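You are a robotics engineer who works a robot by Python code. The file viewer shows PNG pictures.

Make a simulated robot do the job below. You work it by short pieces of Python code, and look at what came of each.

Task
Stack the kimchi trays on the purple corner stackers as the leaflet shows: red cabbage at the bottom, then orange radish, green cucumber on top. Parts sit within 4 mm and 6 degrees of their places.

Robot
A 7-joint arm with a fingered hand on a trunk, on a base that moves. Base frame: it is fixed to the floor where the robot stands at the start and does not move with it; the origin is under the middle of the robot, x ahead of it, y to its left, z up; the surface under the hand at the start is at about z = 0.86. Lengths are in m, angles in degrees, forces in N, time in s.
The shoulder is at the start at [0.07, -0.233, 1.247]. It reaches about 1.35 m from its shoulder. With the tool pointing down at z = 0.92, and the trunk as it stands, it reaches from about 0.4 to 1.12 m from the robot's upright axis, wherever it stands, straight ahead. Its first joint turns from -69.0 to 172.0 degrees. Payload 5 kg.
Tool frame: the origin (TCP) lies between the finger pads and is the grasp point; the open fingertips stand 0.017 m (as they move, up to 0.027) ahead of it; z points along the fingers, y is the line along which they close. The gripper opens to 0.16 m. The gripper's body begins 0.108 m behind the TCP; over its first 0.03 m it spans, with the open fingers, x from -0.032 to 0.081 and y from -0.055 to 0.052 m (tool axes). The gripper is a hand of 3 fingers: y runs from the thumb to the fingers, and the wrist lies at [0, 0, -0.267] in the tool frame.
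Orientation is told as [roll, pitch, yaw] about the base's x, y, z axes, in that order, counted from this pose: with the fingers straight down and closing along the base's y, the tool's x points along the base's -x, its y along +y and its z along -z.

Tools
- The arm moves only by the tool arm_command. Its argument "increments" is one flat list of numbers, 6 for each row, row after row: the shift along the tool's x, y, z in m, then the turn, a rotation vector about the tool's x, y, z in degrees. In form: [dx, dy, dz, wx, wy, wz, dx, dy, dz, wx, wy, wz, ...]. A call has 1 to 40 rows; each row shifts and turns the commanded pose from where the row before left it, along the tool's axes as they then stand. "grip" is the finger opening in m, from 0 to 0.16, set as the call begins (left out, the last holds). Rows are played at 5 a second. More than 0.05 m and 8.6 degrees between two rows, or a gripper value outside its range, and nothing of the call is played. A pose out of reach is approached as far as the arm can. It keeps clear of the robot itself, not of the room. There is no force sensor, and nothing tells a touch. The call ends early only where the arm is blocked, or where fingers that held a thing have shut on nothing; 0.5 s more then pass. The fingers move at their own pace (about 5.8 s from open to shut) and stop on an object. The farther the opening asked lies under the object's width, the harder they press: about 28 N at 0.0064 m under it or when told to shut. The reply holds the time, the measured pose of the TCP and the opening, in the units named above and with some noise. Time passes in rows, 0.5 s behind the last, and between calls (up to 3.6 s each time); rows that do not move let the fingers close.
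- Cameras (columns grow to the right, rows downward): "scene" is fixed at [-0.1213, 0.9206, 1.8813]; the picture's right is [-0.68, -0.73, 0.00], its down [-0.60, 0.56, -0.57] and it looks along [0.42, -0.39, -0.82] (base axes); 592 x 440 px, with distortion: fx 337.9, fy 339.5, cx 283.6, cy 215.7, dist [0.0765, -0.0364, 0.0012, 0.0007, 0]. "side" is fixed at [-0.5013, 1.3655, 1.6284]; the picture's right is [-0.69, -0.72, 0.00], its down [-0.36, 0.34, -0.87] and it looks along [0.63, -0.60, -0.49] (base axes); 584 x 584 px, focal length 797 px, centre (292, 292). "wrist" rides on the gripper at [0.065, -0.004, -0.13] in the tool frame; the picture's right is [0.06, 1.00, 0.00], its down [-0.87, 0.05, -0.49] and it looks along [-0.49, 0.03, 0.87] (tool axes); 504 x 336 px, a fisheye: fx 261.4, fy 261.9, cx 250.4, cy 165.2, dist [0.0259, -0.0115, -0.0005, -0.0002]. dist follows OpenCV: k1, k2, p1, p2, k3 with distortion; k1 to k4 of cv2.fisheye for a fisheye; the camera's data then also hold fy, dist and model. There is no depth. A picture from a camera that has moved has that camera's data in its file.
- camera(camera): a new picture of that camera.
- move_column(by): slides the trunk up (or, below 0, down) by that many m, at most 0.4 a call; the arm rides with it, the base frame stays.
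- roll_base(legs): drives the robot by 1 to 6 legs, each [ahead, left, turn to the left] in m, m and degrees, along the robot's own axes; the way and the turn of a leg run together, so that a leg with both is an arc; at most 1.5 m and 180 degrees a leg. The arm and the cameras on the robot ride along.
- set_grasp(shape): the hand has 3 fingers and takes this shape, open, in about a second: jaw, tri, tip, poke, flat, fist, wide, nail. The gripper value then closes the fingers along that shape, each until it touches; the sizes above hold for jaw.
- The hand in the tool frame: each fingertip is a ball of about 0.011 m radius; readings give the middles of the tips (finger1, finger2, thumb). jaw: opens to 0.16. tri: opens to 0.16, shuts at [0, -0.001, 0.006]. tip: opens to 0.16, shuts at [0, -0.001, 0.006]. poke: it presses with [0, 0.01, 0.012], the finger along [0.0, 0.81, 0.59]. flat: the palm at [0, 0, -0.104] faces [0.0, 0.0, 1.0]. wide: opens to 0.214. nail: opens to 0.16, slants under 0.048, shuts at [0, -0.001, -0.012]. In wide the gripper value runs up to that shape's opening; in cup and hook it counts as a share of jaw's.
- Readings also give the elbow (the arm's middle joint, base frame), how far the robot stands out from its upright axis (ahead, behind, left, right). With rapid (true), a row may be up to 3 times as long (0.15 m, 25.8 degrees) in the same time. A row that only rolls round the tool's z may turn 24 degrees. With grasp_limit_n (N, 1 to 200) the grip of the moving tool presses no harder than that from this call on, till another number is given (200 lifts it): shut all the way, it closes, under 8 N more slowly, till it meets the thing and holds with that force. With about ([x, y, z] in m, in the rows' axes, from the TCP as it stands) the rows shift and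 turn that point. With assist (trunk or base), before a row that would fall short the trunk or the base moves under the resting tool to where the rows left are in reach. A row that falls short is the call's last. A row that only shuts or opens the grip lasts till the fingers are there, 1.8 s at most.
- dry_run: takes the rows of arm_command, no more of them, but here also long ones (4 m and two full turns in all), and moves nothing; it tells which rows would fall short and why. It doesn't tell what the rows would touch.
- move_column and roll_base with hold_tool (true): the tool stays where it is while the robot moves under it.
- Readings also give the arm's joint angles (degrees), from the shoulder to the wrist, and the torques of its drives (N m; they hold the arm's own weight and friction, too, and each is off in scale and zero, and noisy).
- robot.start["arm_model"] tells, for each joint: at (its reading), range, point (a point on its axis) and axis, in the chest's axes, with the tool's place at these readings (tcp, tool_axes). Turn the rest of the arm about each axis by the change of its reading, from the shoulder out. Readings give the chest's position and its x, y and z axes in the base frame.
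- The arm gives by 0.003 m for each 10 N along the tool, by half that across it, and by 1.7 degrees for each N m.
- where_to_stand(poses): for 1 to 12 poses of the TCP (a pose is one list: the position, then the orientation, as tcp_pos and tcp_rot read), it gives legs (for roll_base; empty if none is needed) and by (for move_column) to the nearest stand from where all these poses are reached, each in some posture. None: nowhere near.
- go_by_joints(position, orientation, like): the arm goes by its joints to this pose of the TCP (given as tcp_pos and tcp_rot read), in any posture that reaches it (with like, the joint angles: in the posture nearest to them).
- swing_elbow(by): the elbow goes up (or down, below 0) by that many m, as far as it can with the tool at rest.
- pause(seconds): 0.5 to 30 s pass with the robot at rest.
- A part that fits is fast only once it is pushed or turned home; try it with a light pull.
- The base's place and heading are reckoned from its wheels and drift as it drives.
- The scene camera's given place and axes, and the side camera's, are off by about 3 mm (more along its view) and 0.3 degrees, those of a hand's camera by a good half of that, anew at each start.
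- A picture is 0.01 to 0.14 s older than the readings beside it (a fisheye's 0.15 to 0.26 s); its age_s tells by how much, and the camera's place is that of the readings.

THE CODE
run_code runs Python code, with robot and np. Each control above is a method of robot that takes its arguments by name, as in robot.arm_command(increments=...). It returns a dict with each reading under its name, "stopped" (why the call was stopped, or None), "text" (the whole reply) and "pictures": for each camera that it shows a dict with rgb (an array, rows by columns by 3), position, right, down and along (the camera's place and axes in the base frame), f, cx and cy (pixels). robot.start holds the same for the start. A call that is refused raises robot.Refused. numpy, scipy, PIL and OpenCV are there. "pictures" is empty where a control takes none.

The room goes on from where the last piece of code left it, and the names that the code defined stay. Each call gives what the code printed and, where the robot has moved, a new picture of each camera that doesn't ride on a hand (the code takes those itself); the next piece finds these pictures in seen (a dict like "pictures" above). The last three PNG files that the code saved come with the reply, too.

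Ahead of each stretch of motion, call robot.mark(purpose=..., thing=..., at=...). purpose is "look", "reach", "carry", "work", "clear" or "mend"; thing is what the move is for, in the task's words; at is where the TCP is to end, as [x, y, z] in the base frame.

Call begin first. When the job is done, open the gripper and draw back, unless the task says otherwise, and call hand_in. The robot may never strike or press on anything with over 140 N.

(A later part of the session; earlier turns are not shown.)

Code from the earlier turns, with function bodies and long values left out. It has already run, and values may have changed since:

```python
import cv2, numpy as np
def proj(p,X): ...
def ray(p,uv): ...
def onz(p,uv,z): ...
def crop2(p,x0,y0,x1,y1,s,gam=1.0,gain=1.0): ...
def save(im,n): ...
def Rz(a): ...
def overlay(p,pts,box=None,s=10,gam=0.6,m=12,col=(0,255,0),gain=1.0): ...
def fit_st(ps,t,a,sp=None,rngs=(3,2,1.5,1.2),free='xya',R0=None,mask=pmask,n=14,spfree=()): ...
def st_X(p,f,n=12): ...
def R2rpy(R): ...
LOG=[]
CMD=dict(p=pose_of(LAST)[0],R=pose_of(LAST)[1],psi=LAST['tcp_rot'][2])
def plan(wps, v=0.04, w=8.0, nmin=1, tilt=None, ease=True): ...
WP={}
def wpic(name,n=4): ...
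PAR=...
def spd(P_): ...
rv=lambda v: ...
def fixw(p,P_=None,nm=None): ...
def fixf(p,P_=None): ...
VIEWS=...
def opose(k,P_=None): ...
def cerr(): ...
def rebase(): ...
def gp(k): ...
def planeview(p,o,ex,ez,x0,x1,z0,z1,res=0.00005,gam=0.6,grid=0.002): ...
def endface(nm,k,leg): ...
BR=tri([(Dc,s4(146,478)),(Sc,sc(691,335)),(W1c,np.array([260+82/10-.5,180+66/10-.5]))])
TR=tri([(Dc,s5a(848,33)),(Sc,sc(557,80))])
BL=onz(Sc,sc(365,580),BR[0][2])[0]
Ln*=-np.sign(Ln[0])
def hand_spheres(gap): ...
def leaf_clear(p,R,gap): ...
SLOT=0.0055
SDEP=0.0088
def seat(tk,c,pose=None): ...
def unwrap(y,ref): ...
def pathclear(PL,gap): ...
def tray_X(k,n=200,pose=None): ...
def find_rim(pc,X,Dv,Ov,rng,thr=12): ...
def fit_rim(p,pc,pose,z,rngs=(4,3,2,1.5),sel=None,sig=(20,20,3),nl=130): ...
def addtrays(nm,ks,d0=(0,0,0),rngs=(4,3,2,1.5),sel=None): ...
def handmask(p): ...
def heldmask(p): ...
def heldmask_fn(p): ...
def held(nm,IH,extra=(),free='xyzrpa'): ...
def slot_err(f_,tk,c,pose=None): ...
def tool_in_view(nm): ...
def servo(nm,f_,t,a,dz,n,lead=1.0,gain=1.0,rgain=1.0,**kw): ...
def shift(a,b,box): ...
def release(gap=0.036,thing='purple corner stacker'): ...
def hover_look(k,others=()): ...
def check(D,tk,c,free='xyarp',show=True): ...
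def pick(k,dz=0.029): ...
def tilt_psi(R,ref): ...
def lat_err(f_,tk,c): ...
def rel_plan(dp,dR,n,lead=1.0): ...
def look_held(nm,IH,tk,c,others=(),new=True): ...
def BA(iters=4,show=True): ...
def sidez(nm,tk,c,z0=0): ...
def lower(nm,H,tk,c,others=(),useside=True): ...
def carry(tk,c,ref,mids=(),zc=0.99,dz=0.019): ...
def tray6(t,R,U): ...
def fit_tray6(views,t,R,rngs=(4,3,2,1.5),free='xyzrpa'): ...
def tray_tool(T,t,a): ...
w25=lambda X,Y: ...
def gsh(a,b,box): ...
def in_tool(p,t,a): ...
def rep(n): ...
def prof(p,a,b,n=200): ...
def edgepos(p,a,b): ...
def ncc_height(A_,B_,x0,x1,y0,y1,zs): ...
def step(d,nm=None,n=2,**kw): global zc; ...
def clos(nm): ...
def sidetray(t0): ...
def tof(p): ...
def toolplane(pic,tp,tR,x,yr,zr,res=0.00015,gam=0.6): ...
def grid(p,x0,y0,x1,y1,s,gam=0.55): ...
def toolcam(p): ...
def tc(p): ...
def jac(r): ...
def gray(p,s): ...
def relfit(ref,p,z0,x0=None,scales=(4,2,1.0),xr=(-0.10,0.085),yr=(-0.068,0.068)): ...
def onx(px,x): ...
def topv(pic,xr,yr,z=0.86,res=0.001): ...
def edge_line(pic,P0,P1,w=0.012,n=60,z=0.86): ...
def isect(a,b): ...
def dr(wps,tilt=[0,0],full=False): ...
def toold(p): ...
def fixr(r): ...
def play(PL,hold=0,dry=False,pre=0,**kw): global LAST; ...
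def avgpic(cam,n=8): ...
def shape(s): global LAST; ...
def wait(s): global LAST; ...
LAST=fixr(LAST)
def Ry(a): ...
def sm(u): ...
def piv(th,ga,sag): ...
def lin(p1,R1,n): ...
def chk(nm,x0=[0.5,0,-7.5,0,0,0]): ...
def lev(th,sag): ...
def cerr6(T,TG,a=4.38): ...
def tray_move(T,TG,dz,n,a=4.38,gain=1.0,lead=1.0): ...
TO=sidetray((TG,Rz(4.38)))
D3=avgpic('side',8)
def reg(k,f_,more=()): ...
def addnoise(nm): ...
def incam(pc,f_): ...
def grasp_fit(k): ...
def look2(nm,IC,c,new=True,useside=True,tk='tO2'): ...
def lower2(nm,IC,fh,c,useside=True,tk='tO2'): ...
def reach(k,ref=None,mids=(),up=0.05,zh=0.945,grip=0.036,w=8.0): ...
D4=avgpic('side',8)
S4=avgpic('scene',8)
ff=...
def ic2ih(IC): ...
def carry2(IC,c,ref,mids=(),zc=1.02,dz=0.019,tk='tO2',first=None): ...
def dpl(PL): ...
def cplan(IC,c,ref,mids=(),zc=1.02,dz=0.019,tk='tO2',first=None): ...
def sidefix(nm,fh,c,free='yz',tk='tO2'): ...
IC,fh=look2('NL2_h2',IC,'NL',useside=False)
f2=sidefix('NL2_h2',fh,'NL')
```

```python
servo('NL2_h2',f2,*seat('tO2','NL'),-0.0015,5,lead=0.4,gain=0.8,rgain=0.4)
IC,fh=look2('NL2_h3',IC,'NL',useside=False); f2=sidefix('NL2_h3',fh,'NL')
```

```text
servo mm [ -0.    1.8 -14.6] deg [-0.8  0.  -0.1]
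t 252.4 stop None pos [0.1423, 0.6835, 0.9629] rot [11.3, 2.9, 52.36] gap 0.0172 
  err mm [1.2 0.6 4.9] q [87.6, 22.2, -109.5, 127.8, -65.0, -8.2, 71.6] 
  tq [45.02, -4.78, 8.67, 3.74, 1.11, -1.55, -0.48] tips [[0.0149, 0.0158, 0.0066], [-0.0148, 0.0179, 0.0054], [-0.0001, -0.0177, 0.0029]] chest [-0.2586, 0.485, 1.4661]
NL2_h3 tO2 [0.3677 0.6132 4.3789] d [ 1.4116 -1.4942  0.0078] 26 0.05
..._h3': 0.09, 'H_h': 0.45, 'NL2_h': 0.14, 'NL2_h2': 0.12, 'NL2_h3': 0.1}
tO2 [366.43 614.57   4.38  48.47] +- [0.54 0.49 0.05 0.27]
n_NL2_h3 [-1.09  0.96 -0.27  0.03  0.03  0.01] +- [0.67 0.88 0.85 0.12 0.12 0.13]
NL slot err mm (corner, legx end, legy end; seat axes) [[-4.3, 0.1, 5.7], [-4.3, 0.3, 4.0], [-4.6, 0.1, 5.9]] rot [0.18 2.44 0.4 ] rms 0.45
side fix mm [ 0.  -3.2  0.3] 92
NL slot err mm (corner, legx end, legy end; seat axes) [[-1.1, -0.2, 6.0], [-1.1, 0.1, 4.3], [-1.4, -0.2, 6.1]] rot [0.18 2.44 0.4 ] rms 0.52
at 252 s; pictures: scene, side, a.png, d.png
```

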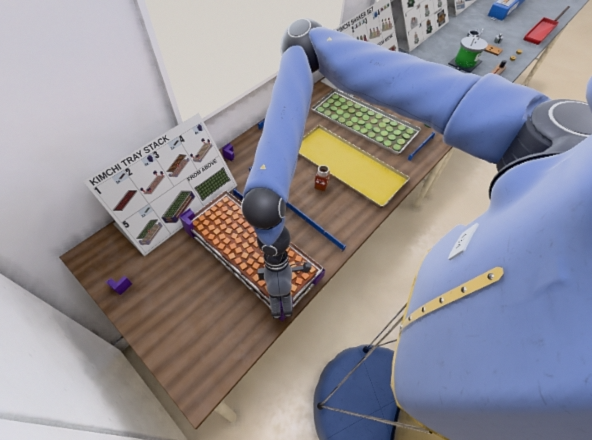

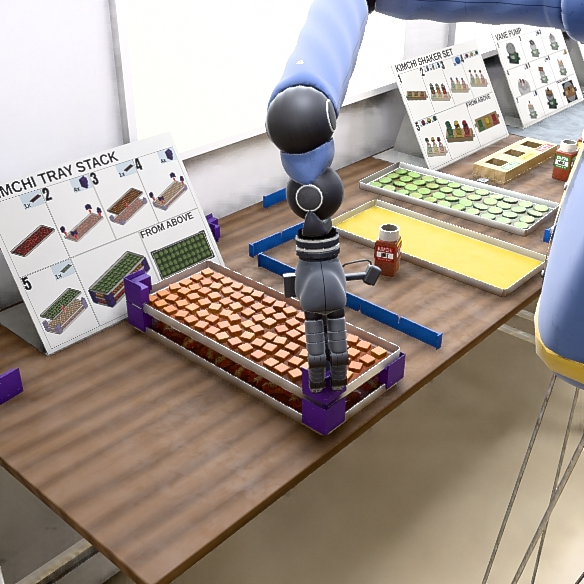

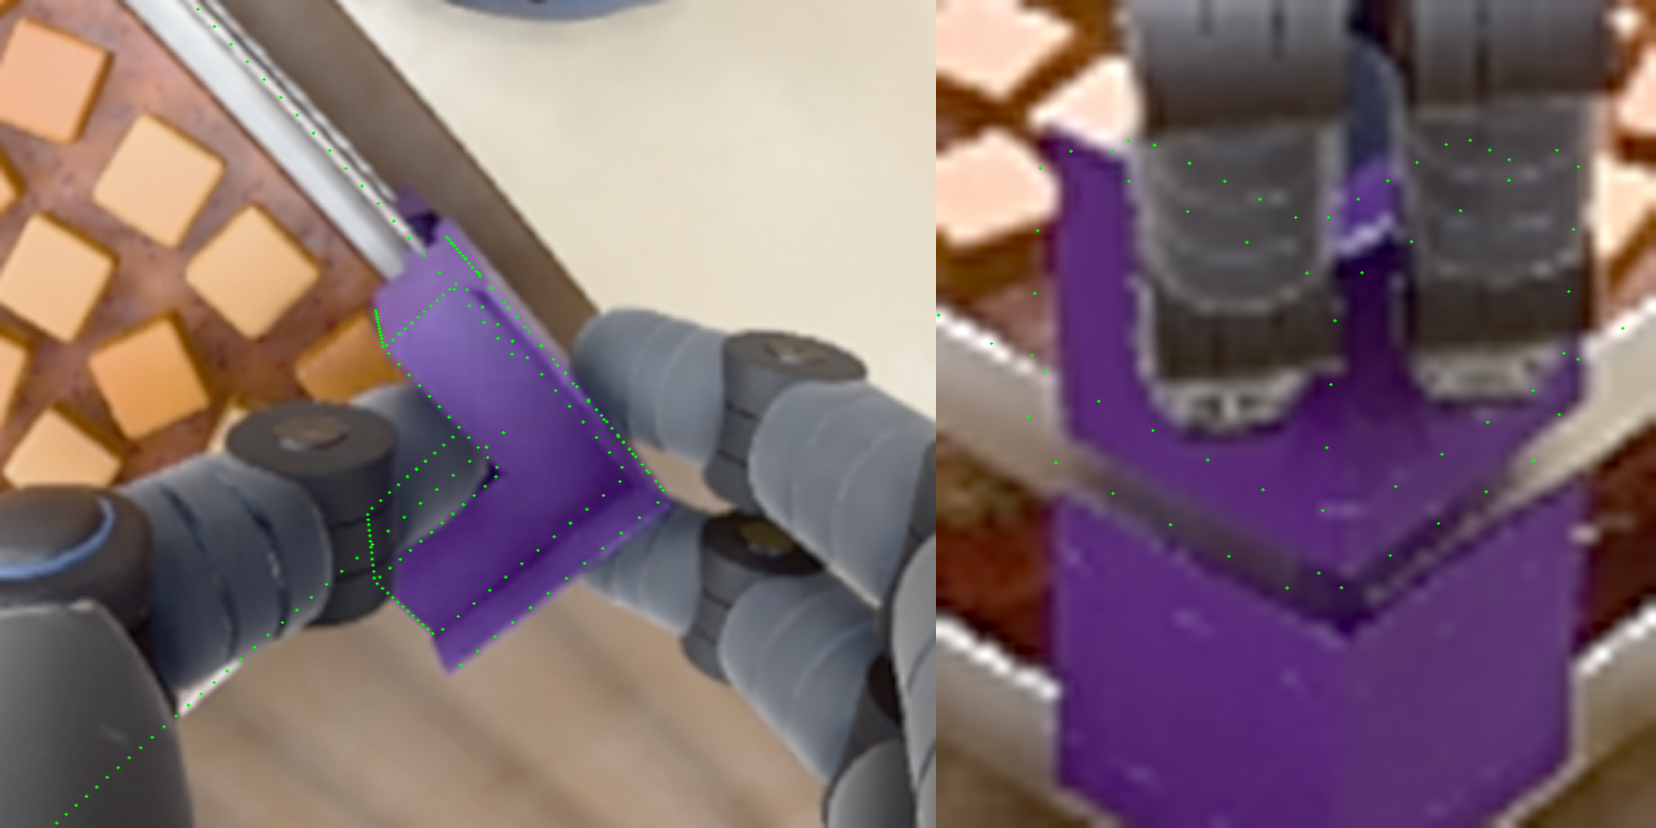

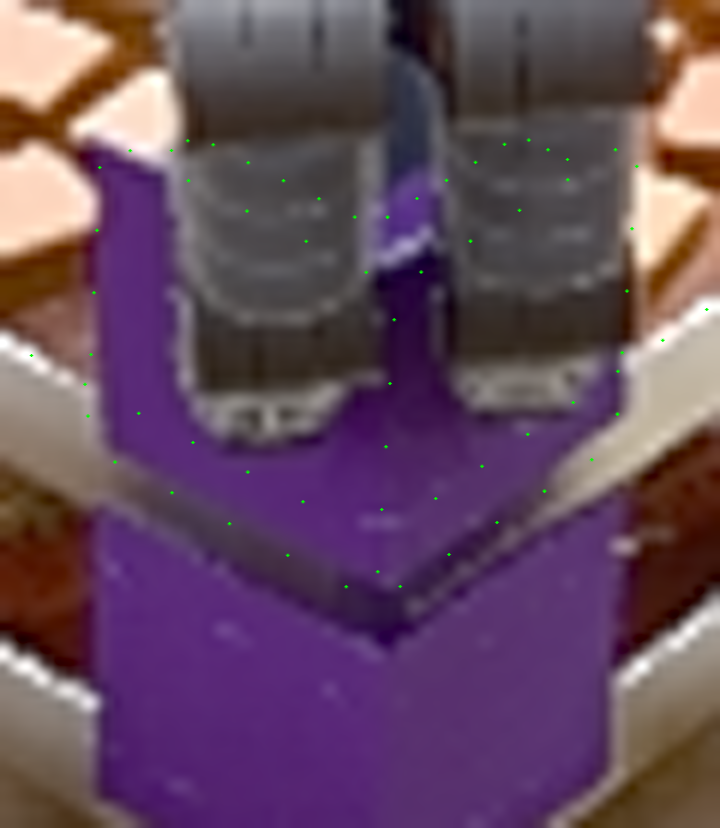

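```python
p=wpic('NL2_x',12); p0_=WP['NL2_h3']; pc=fixw(p0_,None,'NL2_h3'); pc['rgb']=p['rgb']
save(overlay(pc,tray_X('tO2',60),box=(0,0,504,336),s=2.6,gam=0.8),'a.png')
a=np.hstack([crop2(p,200,55,250,110,14,gam=0.8),overlay(pc,tray_X('tO2',200),box=(150,180,200,235),s=14,gam=0.8)])
save(a,'b.png')
J=jac(LAST); dt=np.array(LAST['joint torques'])-np.array(LOG[-2][0]['joint torques']); w=1/np.array([.5,.4,.15,.25,.05,.05,.05]); print(np.linalg.lstsq(-J[:3].T*w[:,None],dt*w,rcond=None)[0])
print(SLOT,SDEP)
```

```text
[ 0.0989 -4.0573 17.5031]
0.0055 0.0088
at 252 s; pictures: a.png, b.png
```

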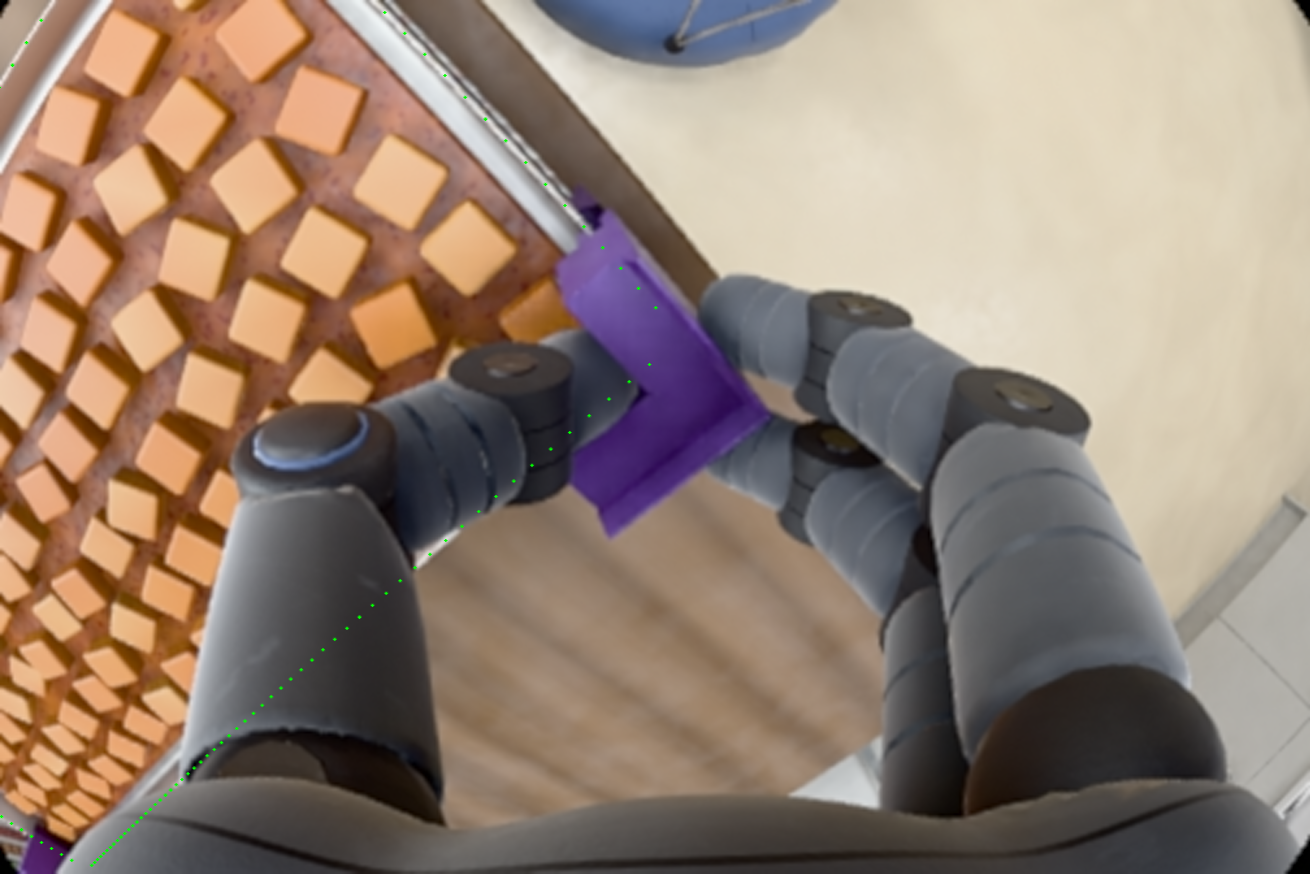

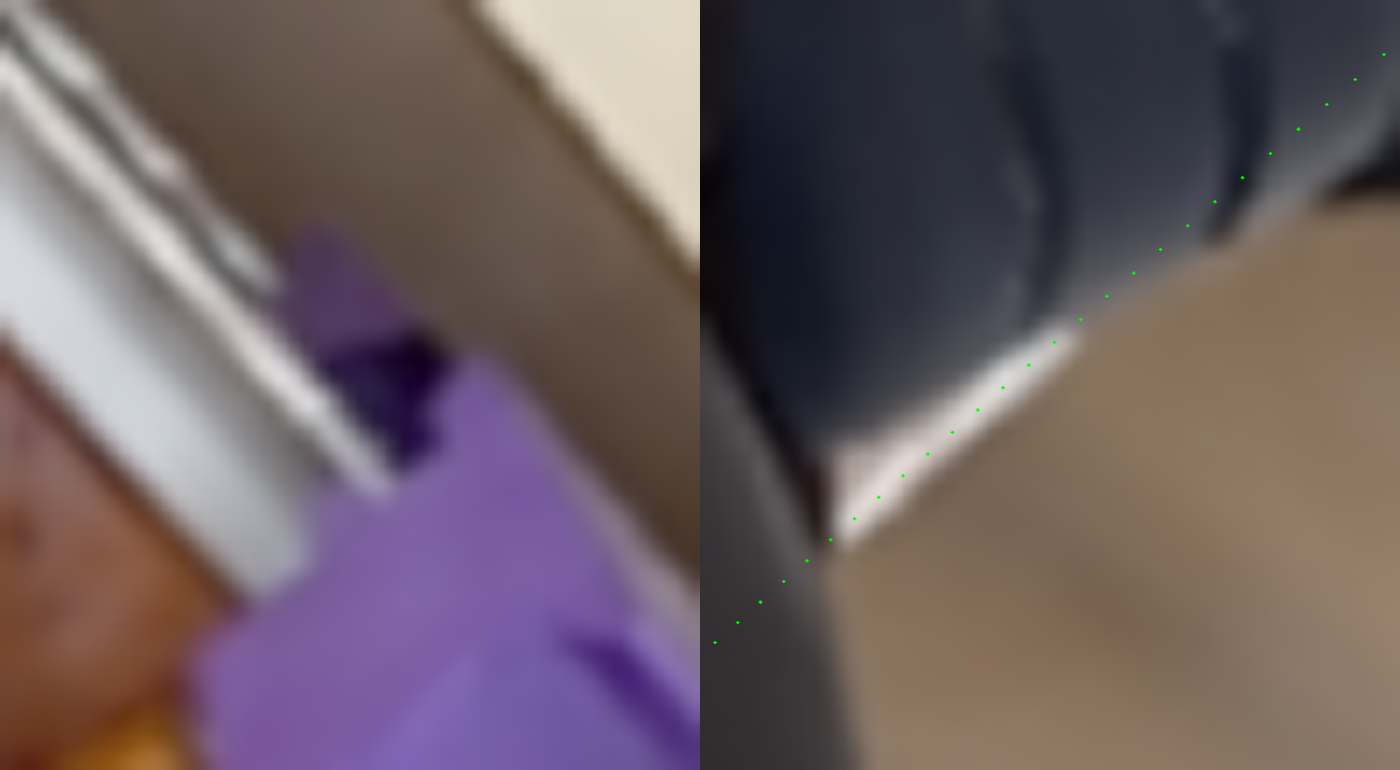

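```python
c=[]
for nm in WP:
    p=WP[nm]
    if 'tp' not in p: continue
    for k in (VIEWS[nm][1] if nm in VIEWS else []):
        if k[0]=='t': continue
        t,a=opose(k); R=Rz(a-225)
        for leg in(0,1):
            d=p['position']-(t+R[:,leg]*0.0458); c.append(((d@R[:,leg])/np.linalg.norm(d)**2,nm,k,leg))
c.sort(reverse=True); print(c[:6])
ims=[endface(*x[1:]) for x in c[:3]]
pc=fixw(WP['H_g0']); R=ff['R']; ims.append(planeview(pc,ff['t']+R[:,0]*0.0458,R[:,1],R[:,2],-0.004,0.022,-0.004,0.016))
t,a=seat('tO2','NL'); R=Rz(a-225); pc=fixw(p0_,None,'NL2_h3'); pc['rgb']=WP['NL2_x']['rgb']; ims.append(planeview(pc,t+R[:,0]*0.0458+[0,0,0.005],R[:,1],R[:,2],-0.004,0.022,-0.004,0.016))
t,a=seat('tO2','FL'); R=Rz(a-225); pc=fixw(WP['FL2_h3'],None,'FL2_h3'); ims.append(planeview(pc,t+R[:,0]*0.0466,R[:,1],R[:,2],-0.004,0.022,-0.004,0.016))
save(np.vstack([np.hstack(ims[:3]),np.hstack(ims[3:])]),'a.png')
save(np.hstack([crop2(WP['E_h'],420,25,504,125,8,gam=0.55),crop2(WP['E_h'],40,20,124,120,8,gam=0.55)]),'b.png')
```

```text
[(np.float64(2.860364261867497), 'B_g0', 'A', 0), (np.float64(1.9824363745778117), 'B_h3', 'A', 0), (np.float64(1.8876149564240465), 'B_h3', 'C', 1), (np.float64(1.5667626469020095), 'B_h', 'C', 0), (np.float64(1.134002579828006), 'w0', 'D', 0), (np.float64(1.114606264429015), 'w1', 'C', 0)]
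at 252 s; pictures: a.png, b.png
```

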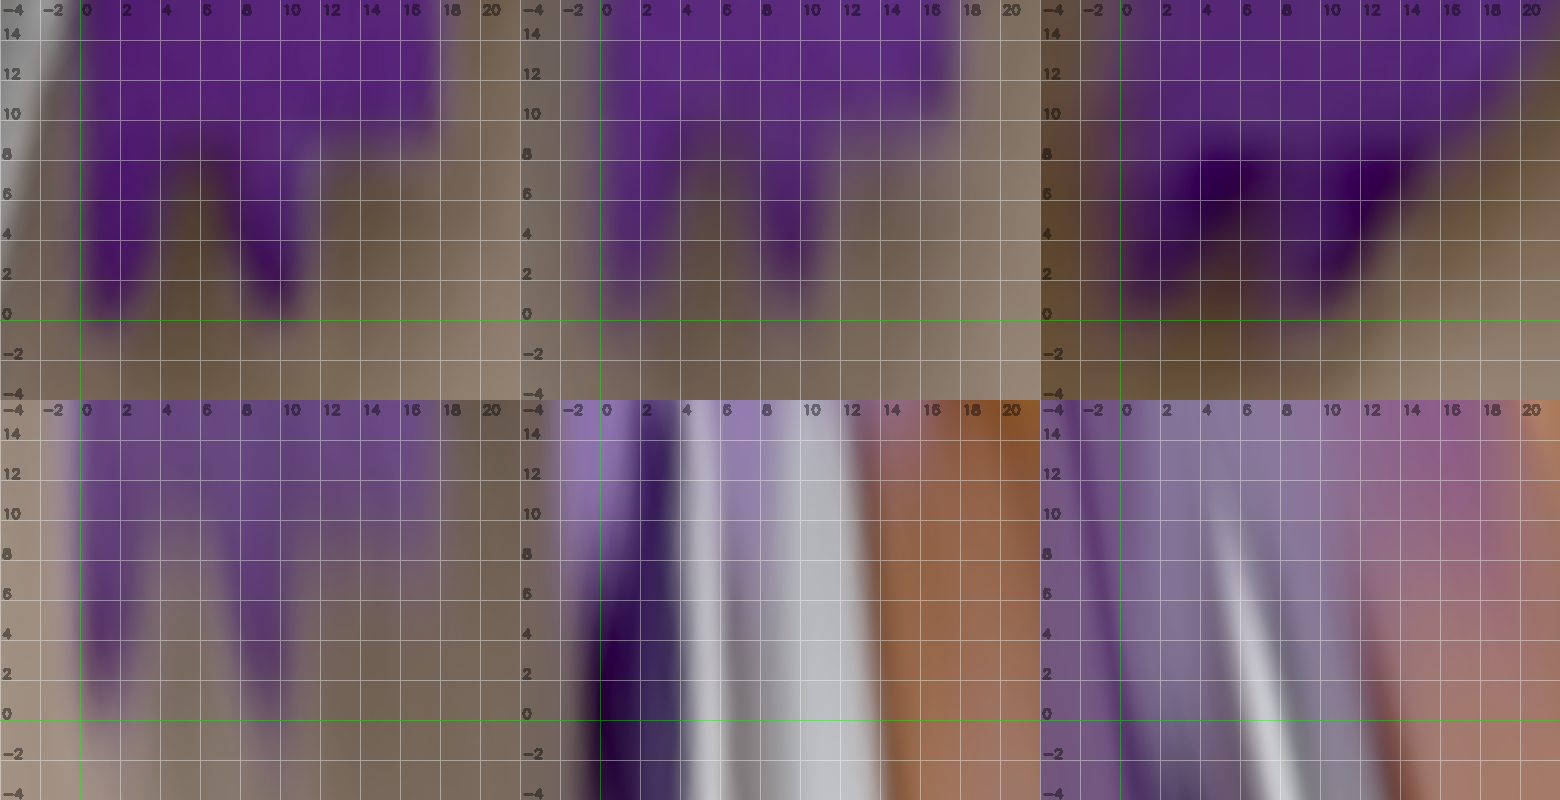

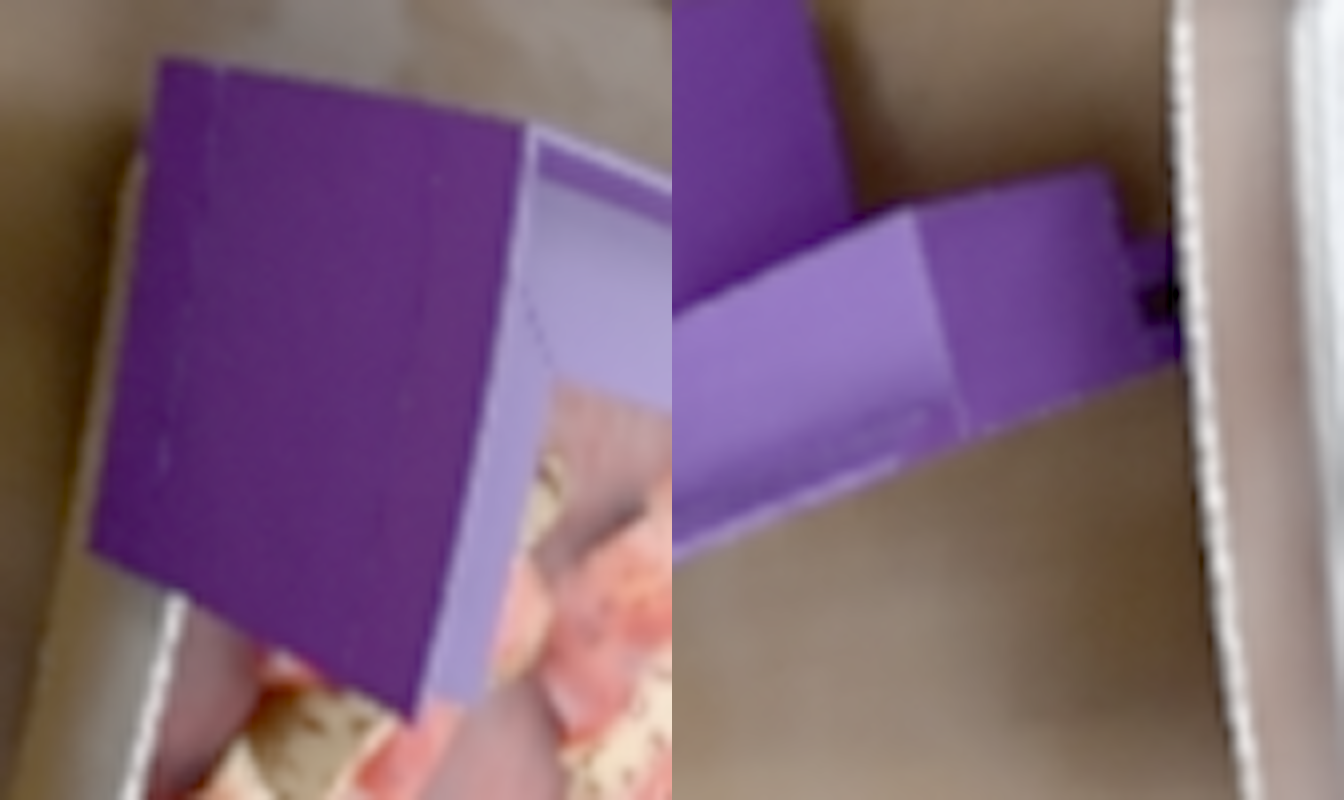

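```python
robot.mark(purpose='work',thing='purple corner stacker',at=[0.144,0.681,0.958])
def nudge(dxy,rot,up,down,c,tk='tO2'):
    rebase(); p,R,ps=CMD['p'].copy(),CMD['R'].copy(),CMD['psi']; t,a=seat(tk,c); pv=t+Rz(a-225)@[0.015,0.015,0.009]; PL=[]
    for u,z in((0,up*0.8),(0.6,up),(1,up),(1,up-down*0.5),(1,up-down*0.85),(1,up-down)):
        dR=rv(np.array(rot,float)*u); PL.append((pv+dR@(p-pv)+np.r_[np.array(dxy)*u,z],dR@R,ps))
    play(PL)
def endview(nm,c,dz,tk='tO2',name='b.png'):
    t,a=seat(tk,c); R=Rz(a-225); pc=fixw(WP[nm],None,nm); save(planeview(pc,t+R[:,0]*0.0458+[0,0,dz],R[:,1],R[:,2],-0.006,0.022,-0.006,0.02),name)
nudge([0.0021,-0.0017],[1.8,0,0],0.006,0.0075,'NL')
IC,fh=look2('NL2_h4',IC,'NL',useside=False); f2=sidefix('NL2_h4',fh,'NL'); endview('NL2_h4','NL',0)
```

```text
t 253.9 stop None pos [0.1439, 0.6796, 0.955] rot [12.4, 1.3, 52.16] gap 0.0172 
  err mm [-0.5 -1.1 -6.4] q [86.6, 23.6, -109.7, 128.4, -63.8, -10.5, 70.1] 
  tq [54.0, -3.59, 12.38, 5.96, 0.72, -0.38, -0.31] tips [[0.0149, 0.0158, 0.0066], [-0.0148, 0.0179, 0.0054], [-0.0001, -0.0177, 0.0029]] chest [-0.2567, 0.486, 1.4659]
NL2_h4 tO2 [0.367  0.6145 4.5197] d [ 0.6016 -0.1227  0.1447] 24 0.06
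...': 0.45, 'NL2_h': 0.14, 'NL2_h2': 0.12, 'NL2_h3': 0.1, 'NL2_h4': 0.13}
tO2 [366.48 614.54   4.38  48.46] +- [0.52 0.47 0.05 0.27]
n_NL2_h4 [-0.49  0.35  0.06  0.01  0.01 -0.01] +- [0.62 0.81 0.87 0.12 0.12 0.13]
NL slot err mm (corner, legx end, legy end; seat axes) [[-2.7, 1.8, -2.3], [-2.8, 2.0, -4.5], [-3.0, 1.8, -2.0]] rot [0.47 3.09 0.32] rms 0.33
side fix mm [ 0.  -2.7 -0.1] 104
NL slot err mm (corner, legx end, legy end; seat axes) [[-0.1, 1.6, -2.4], [-0.1, 1.8, -4.6], [-0.3, 1.6, -2.1]] rot [0.47 3.09 0.32] rms 0.42
at 254 s; pictures: scene, side, a.png, d.png, b.png
```

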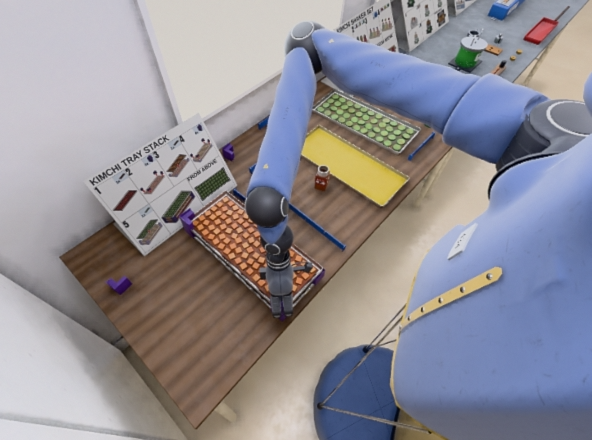

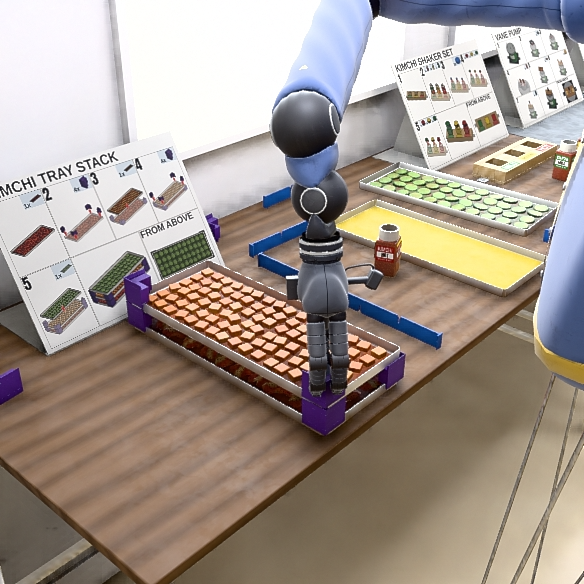

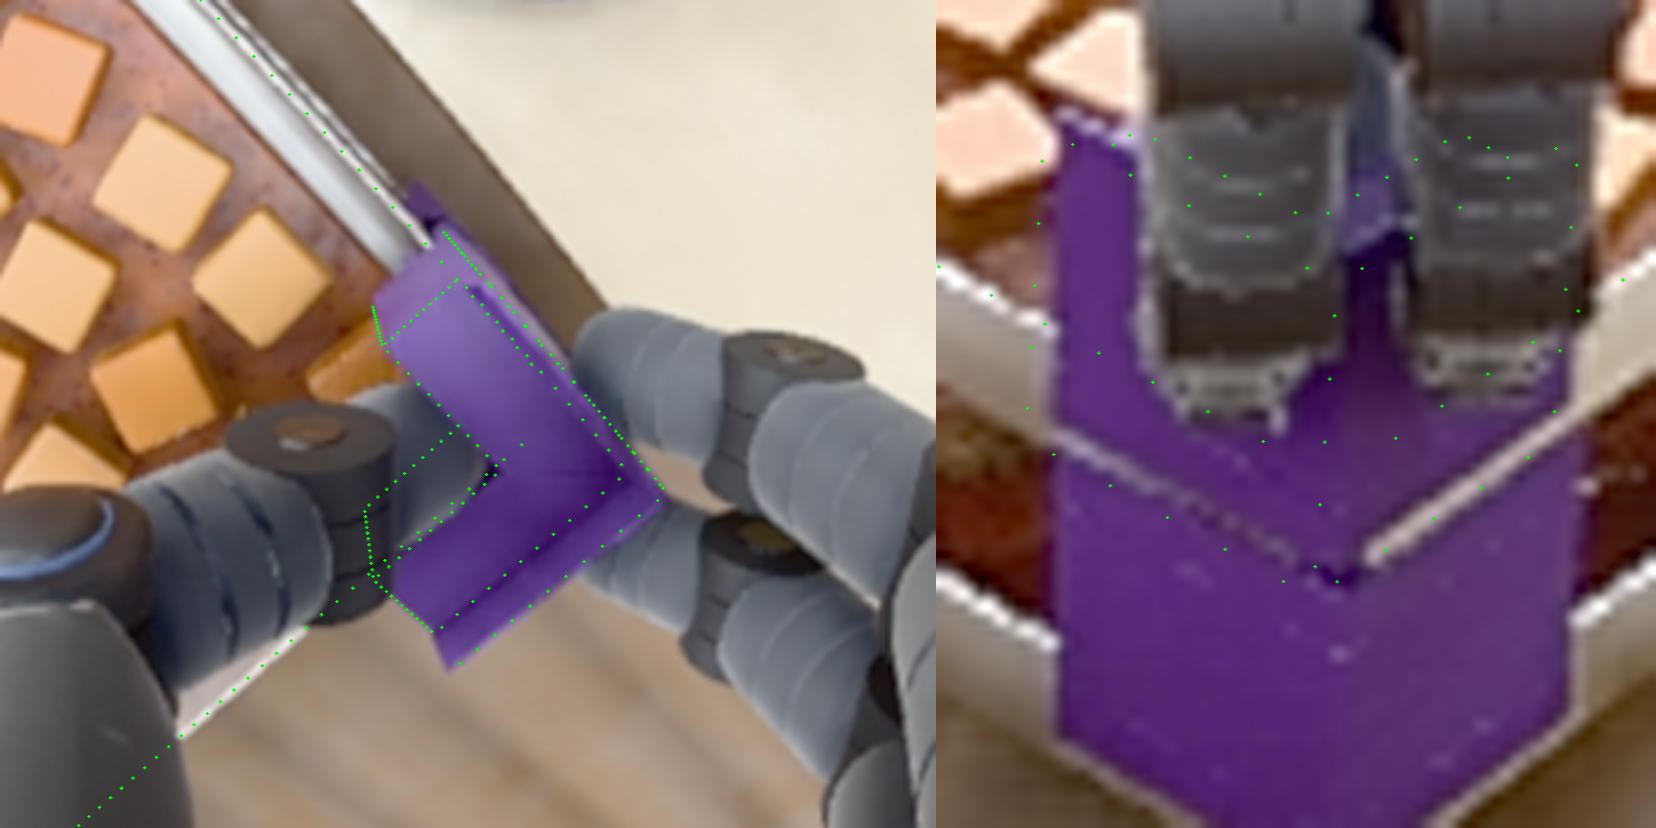

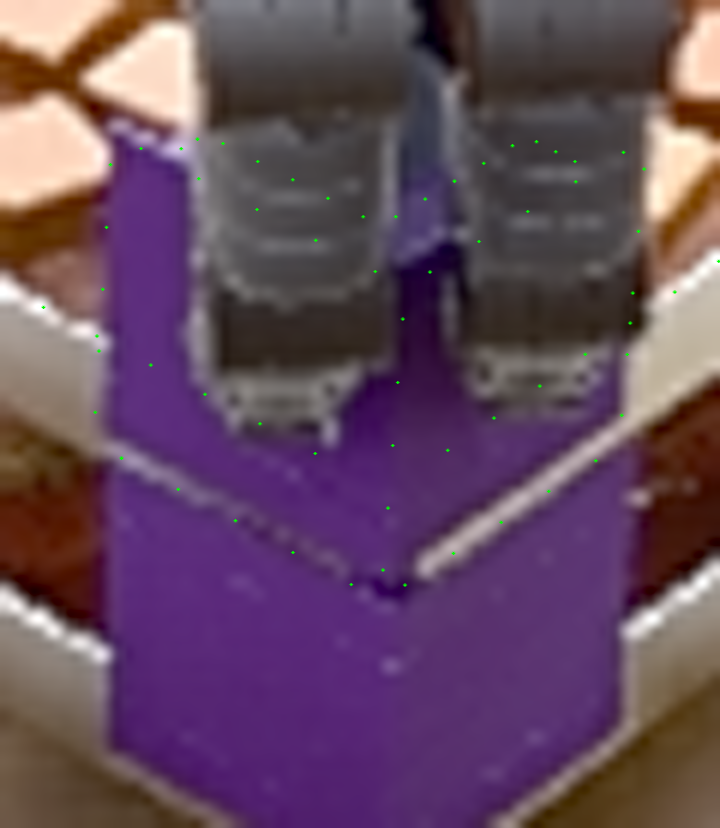

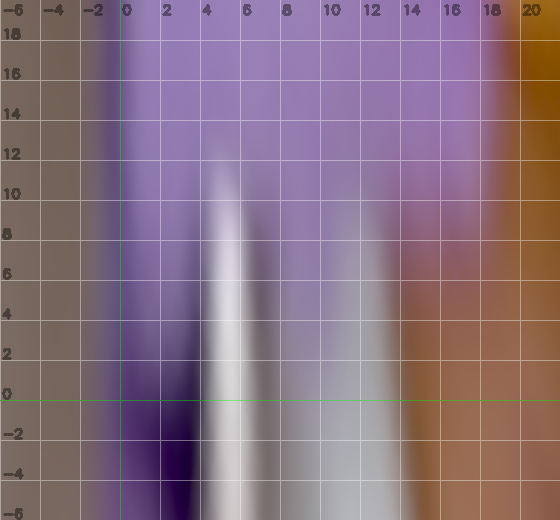

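```python
print(BR[0],BL,TR[0])
_lc=leaf_clear
def leaf_clear(p,R,gap):
    a,i,w=_lc(p,R,gap); S_=hand_spheres(gap); X=p+S_[:,:3]@R.T; ey=(BL-BR[0]); ey/=np.linalg.norm(ey); d=X-BR[0]; Lf_=Ln*np.sign(-Ln[0])
    m=(d@Lf_<0)&(X[:,2]-S_[:,3]<TR[0][2])&(d@ey<0.2)
    if m.any(): a=min(a,round((-(d@ey)-S_[:,3])[m].min(),4))
    return a,i,w
release(0.036)
f=reach('C',-33,mids=[[0.45,0.42,1.07,10],[0.74,0.33,1.05,-28]])
D4=avgpic('side',8); save(np.hstack([check(D4,'tO2',c_) for c_ in('FL','NL')]),'d.png'); _=fit_tray6([(D4,fixf(D4))],TO[0],TO[1],(2,1.5,1.2))
```

```text
[0.636  0.4666 0.8661] [0.6037 0.8843 0.8661] [0.7853 0.4781 1.124 ]
t 255.0 stop None pos [0.1456, 0.6811, 0.9563] rot [12.5, 1.4, 52.16] gap 0.0371 
  err mm [ 1.7  1.5 -1.2] q [86.6, 23.6, -109.6, 128.5, -63.8, -10.3, 70.1] 
  tq [53.88, -3.3, 13.12, 5.61, 1.09, -0.21, -0.38] tips [[0.0143, 0.0279, 0.0059], [-0.0155, 0.0289, 0.0062], [0.0003, -0.0306, 0.0048]] chest [-0.2566, 0.486, 1.4658]
rows 26 leaflet 0.0084 wall -0.0163
Traceback (most recent call last):
  File "code118", line 9, in <module>
    f=reach('C',-33,mids=[[0.45,0.42,1.07,10],[0.74,0.33,1.05,-28]])
  File "code104", line 5, in reach
    assert pathclear(PL,grip)>0.003
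           ^^^^^^^^^^^^^^^^^^^^^^^^
AssertionError
at 255 s; pictures: scene, side
```

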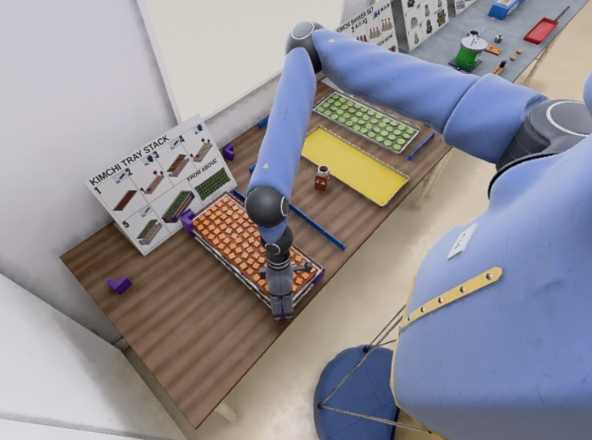

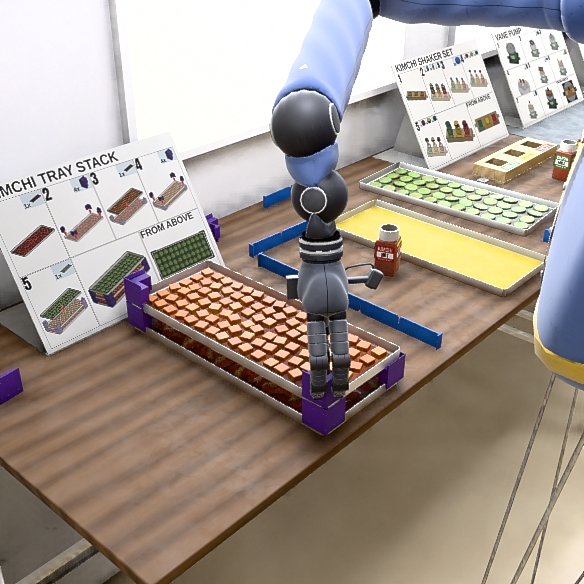

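```python
save(grid(D3,190,60,420,230,6,gam=1.3),'d.png'); save(grid(S4,190,30,370,180,7,gam=1.1),'s.png')
print([(k,np.round(WP[k]['tp'],3),round(R2rpy(WP[k]['tR'])[2])) for k in WP if k.startswith('B')])
save(np.hstack([crop2(WP['B_h'],0,0,504,336,1.6),crop2(WP['B_h3'],0,0,504,336,1.6)]),'a.png')
```

```text
[('B_h', array([0.722, 0.228, 0.947]), -35), ('B_h2', array([0.722, 0.228, 0.947]), -35), ('B_h3', array([0.781, 0.156, 0.941]), -10), ('B_g0', array([0.779, 0.152, 0.891]), -10), ('B_g', array([0.779, 0.152, 0.89 ]), -10)]
at 255 s; pictures: d.png, s.png, a.png
```

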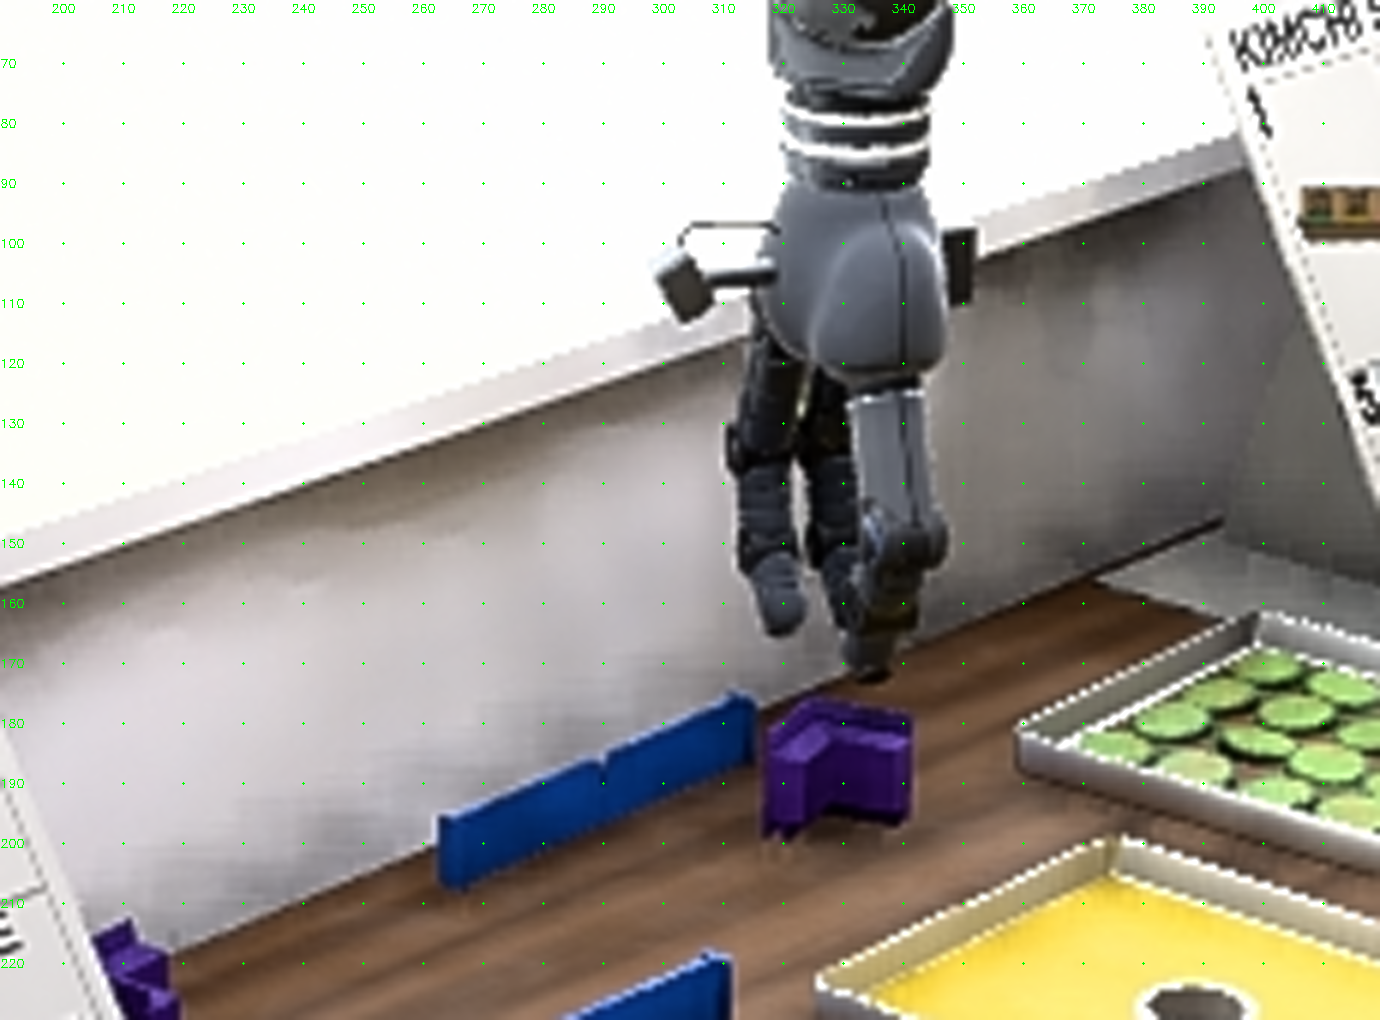

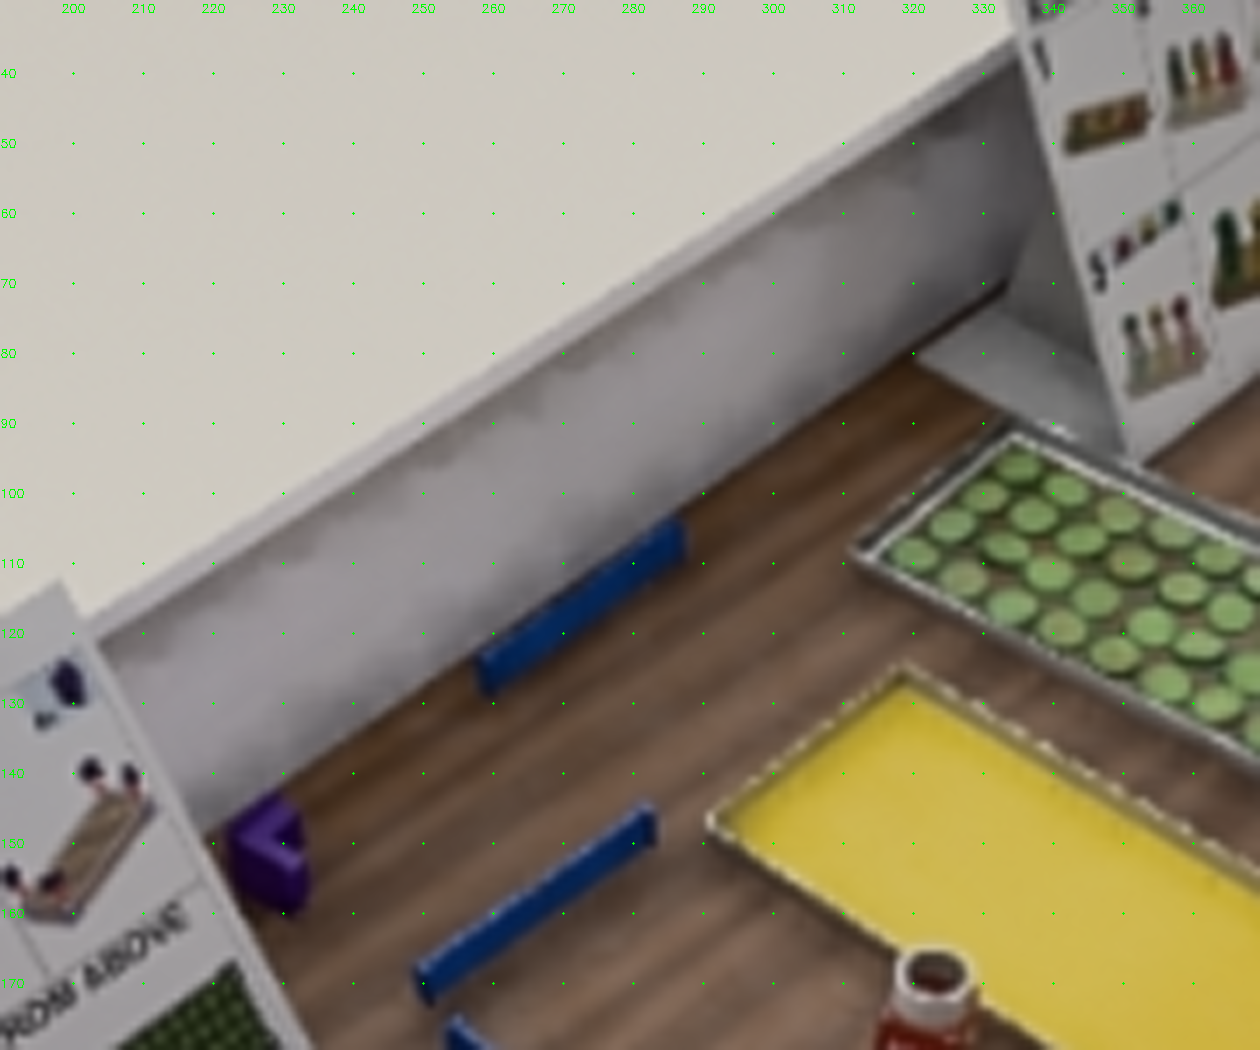

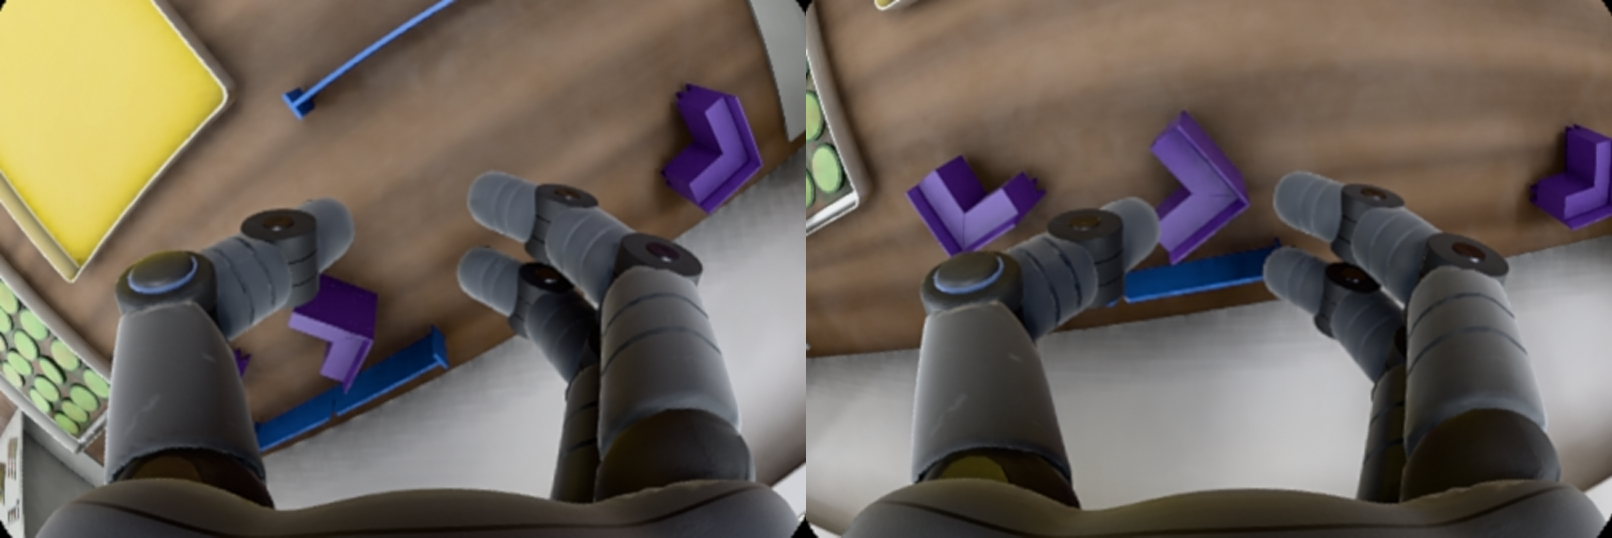

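```python
def pl_(p,uv): d=ray(p,np.array(uv,float)); n=np.cross(d[0],d[1]); return n/np.linalg.norm(n),np.array(p['position'])
def line2(a,b,y): return np.linalg.solve(np.array([a[0],b[0],[0,1,0]]),[a[0]@a[1],b[0]@b[1],y])
dd=fixf(D3); ss=fixf(S4)
A_1=pl_(dd,[(190+0/6-.5,60+587/6-.5),(190+1245/6-.5,60+166/6-.5)]); B_1=pl_(ss,[(190+100/7-.5,30+641/7-.5),(190+1015/7-.5,30+60/7-.5)])
print('frame',line2(A_1,B_1,0.4),line2(A_1,B_1,0.0))
print('table edge',onz(dd,[(190+170/6-.5,60+955/6-.5),(190+1090/6-.5,60+577/6-.5)],0.86),onz(ss,[(190+205/7-.5,30+835/7-.5),(190+900/7-.5,30+352/7-.5)],0.86))
save(np.hstack([grid(D3,90,0,170,170,6,gam=1.5),grid(S4,120,0,210,170,6,gam=1.1)]),'d.png')
```

```text
frame [0.841  0.4    1.0349] [0.8719 0.     1.0359]
table edge [[ 0.8583  0.3103  0.86  ]
 [ 0.9018 -0.2759  0.86  ]] [[ 0.8485  0.3958  0.86  ]
 [ 0.9031 -0.2664  0.86  ]]
at 255 s; pictures: d.png
```

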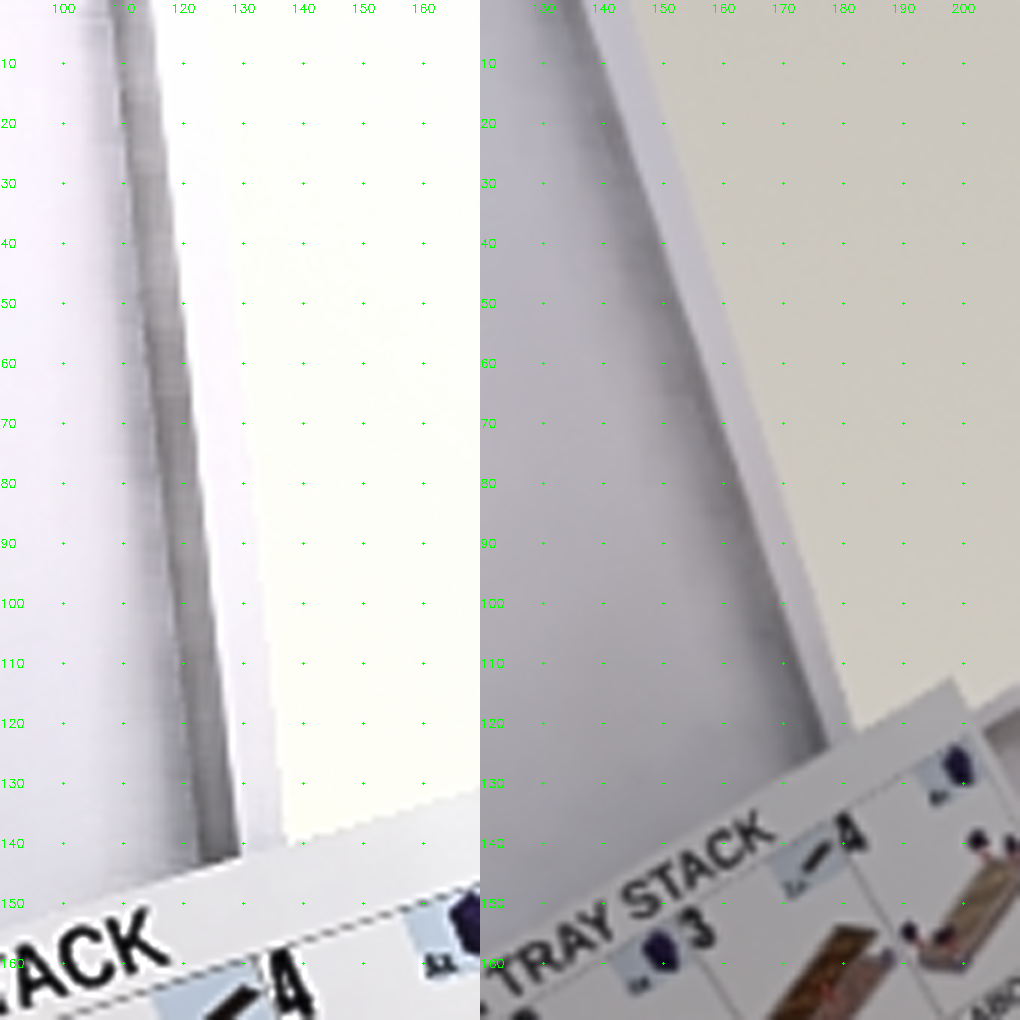

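```python
_hs=hand_spheres
def hand_spheres(gap): return np.vstack([_hs(gap),[[-0.04,0,-0.118,0.013],[-0.04,0,-0.138,0.013]]])
_lc2=leaf_clear
def leaf_clear(p,R,gap):
    a,i,w=_lc2(p,R,gap); S_=hand_spheres(gap); X=p+S_[:,:3]@R.T; d=(0.870-0.076*X[:,1])-X[:,0]
    fr=np.where(X[:,2]>1.033,d,np.hypot(np.maximum(d,0),1.033-X[:,2]))-S_[:,3]
    return a,i,round(min(fr.min(),(d+0.02-S_[:,3]).min()),4)
rebase(); g,psi=gp('C'); c=CMD['p'].copy(); p0=CMD['psi']; tlC=8*np.cross([0,0,1],[-0.8,-0.6,0])[:2]
PL=plan([[c[0],c[1],c[2]+0.05,p0],[c[0],c[1],1.05,p0],[0.42,0.44,1.06,10],[0.70,0.35,1.02,-30],[g[0]-0.012,g[1]-0.01,0.985,psi],[g[0],g[1],0.945,psi]],tilt=tlC)
print(leaf_clear(g+[0,0,0.034],PL[-1][1],0.037))
assert pathclear(PL,0.037)>0.006
robot.mark(purpose='reach',thing='purple corner stacker',at=[g[0],g[1],0.894]); play(PL); f=hover_look('C')
D4=avgpic('side',8); save(np.hstack([check(D4,'tO2',c_) for c_ in('FL','NL')]),'d.png'); _=fit_tray6([(D4,fixf(D4))],TO[0],TO[1],(2,1.5,1.2))
```

```text
(np.float64(0.0122), 13, np.float64(0.009))
rows 24 leaflet 0.0122 wall 0.0024
Traceback (most recent call last):
  File "code121", line 11, in <module>
    assert pathclear(PL,0.037)>0.006
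           ^^^^^^^^^^^^^^^^^^^^^^^^^
AssertionError
at 255 s; pictures: none, as the robot has not moved
```

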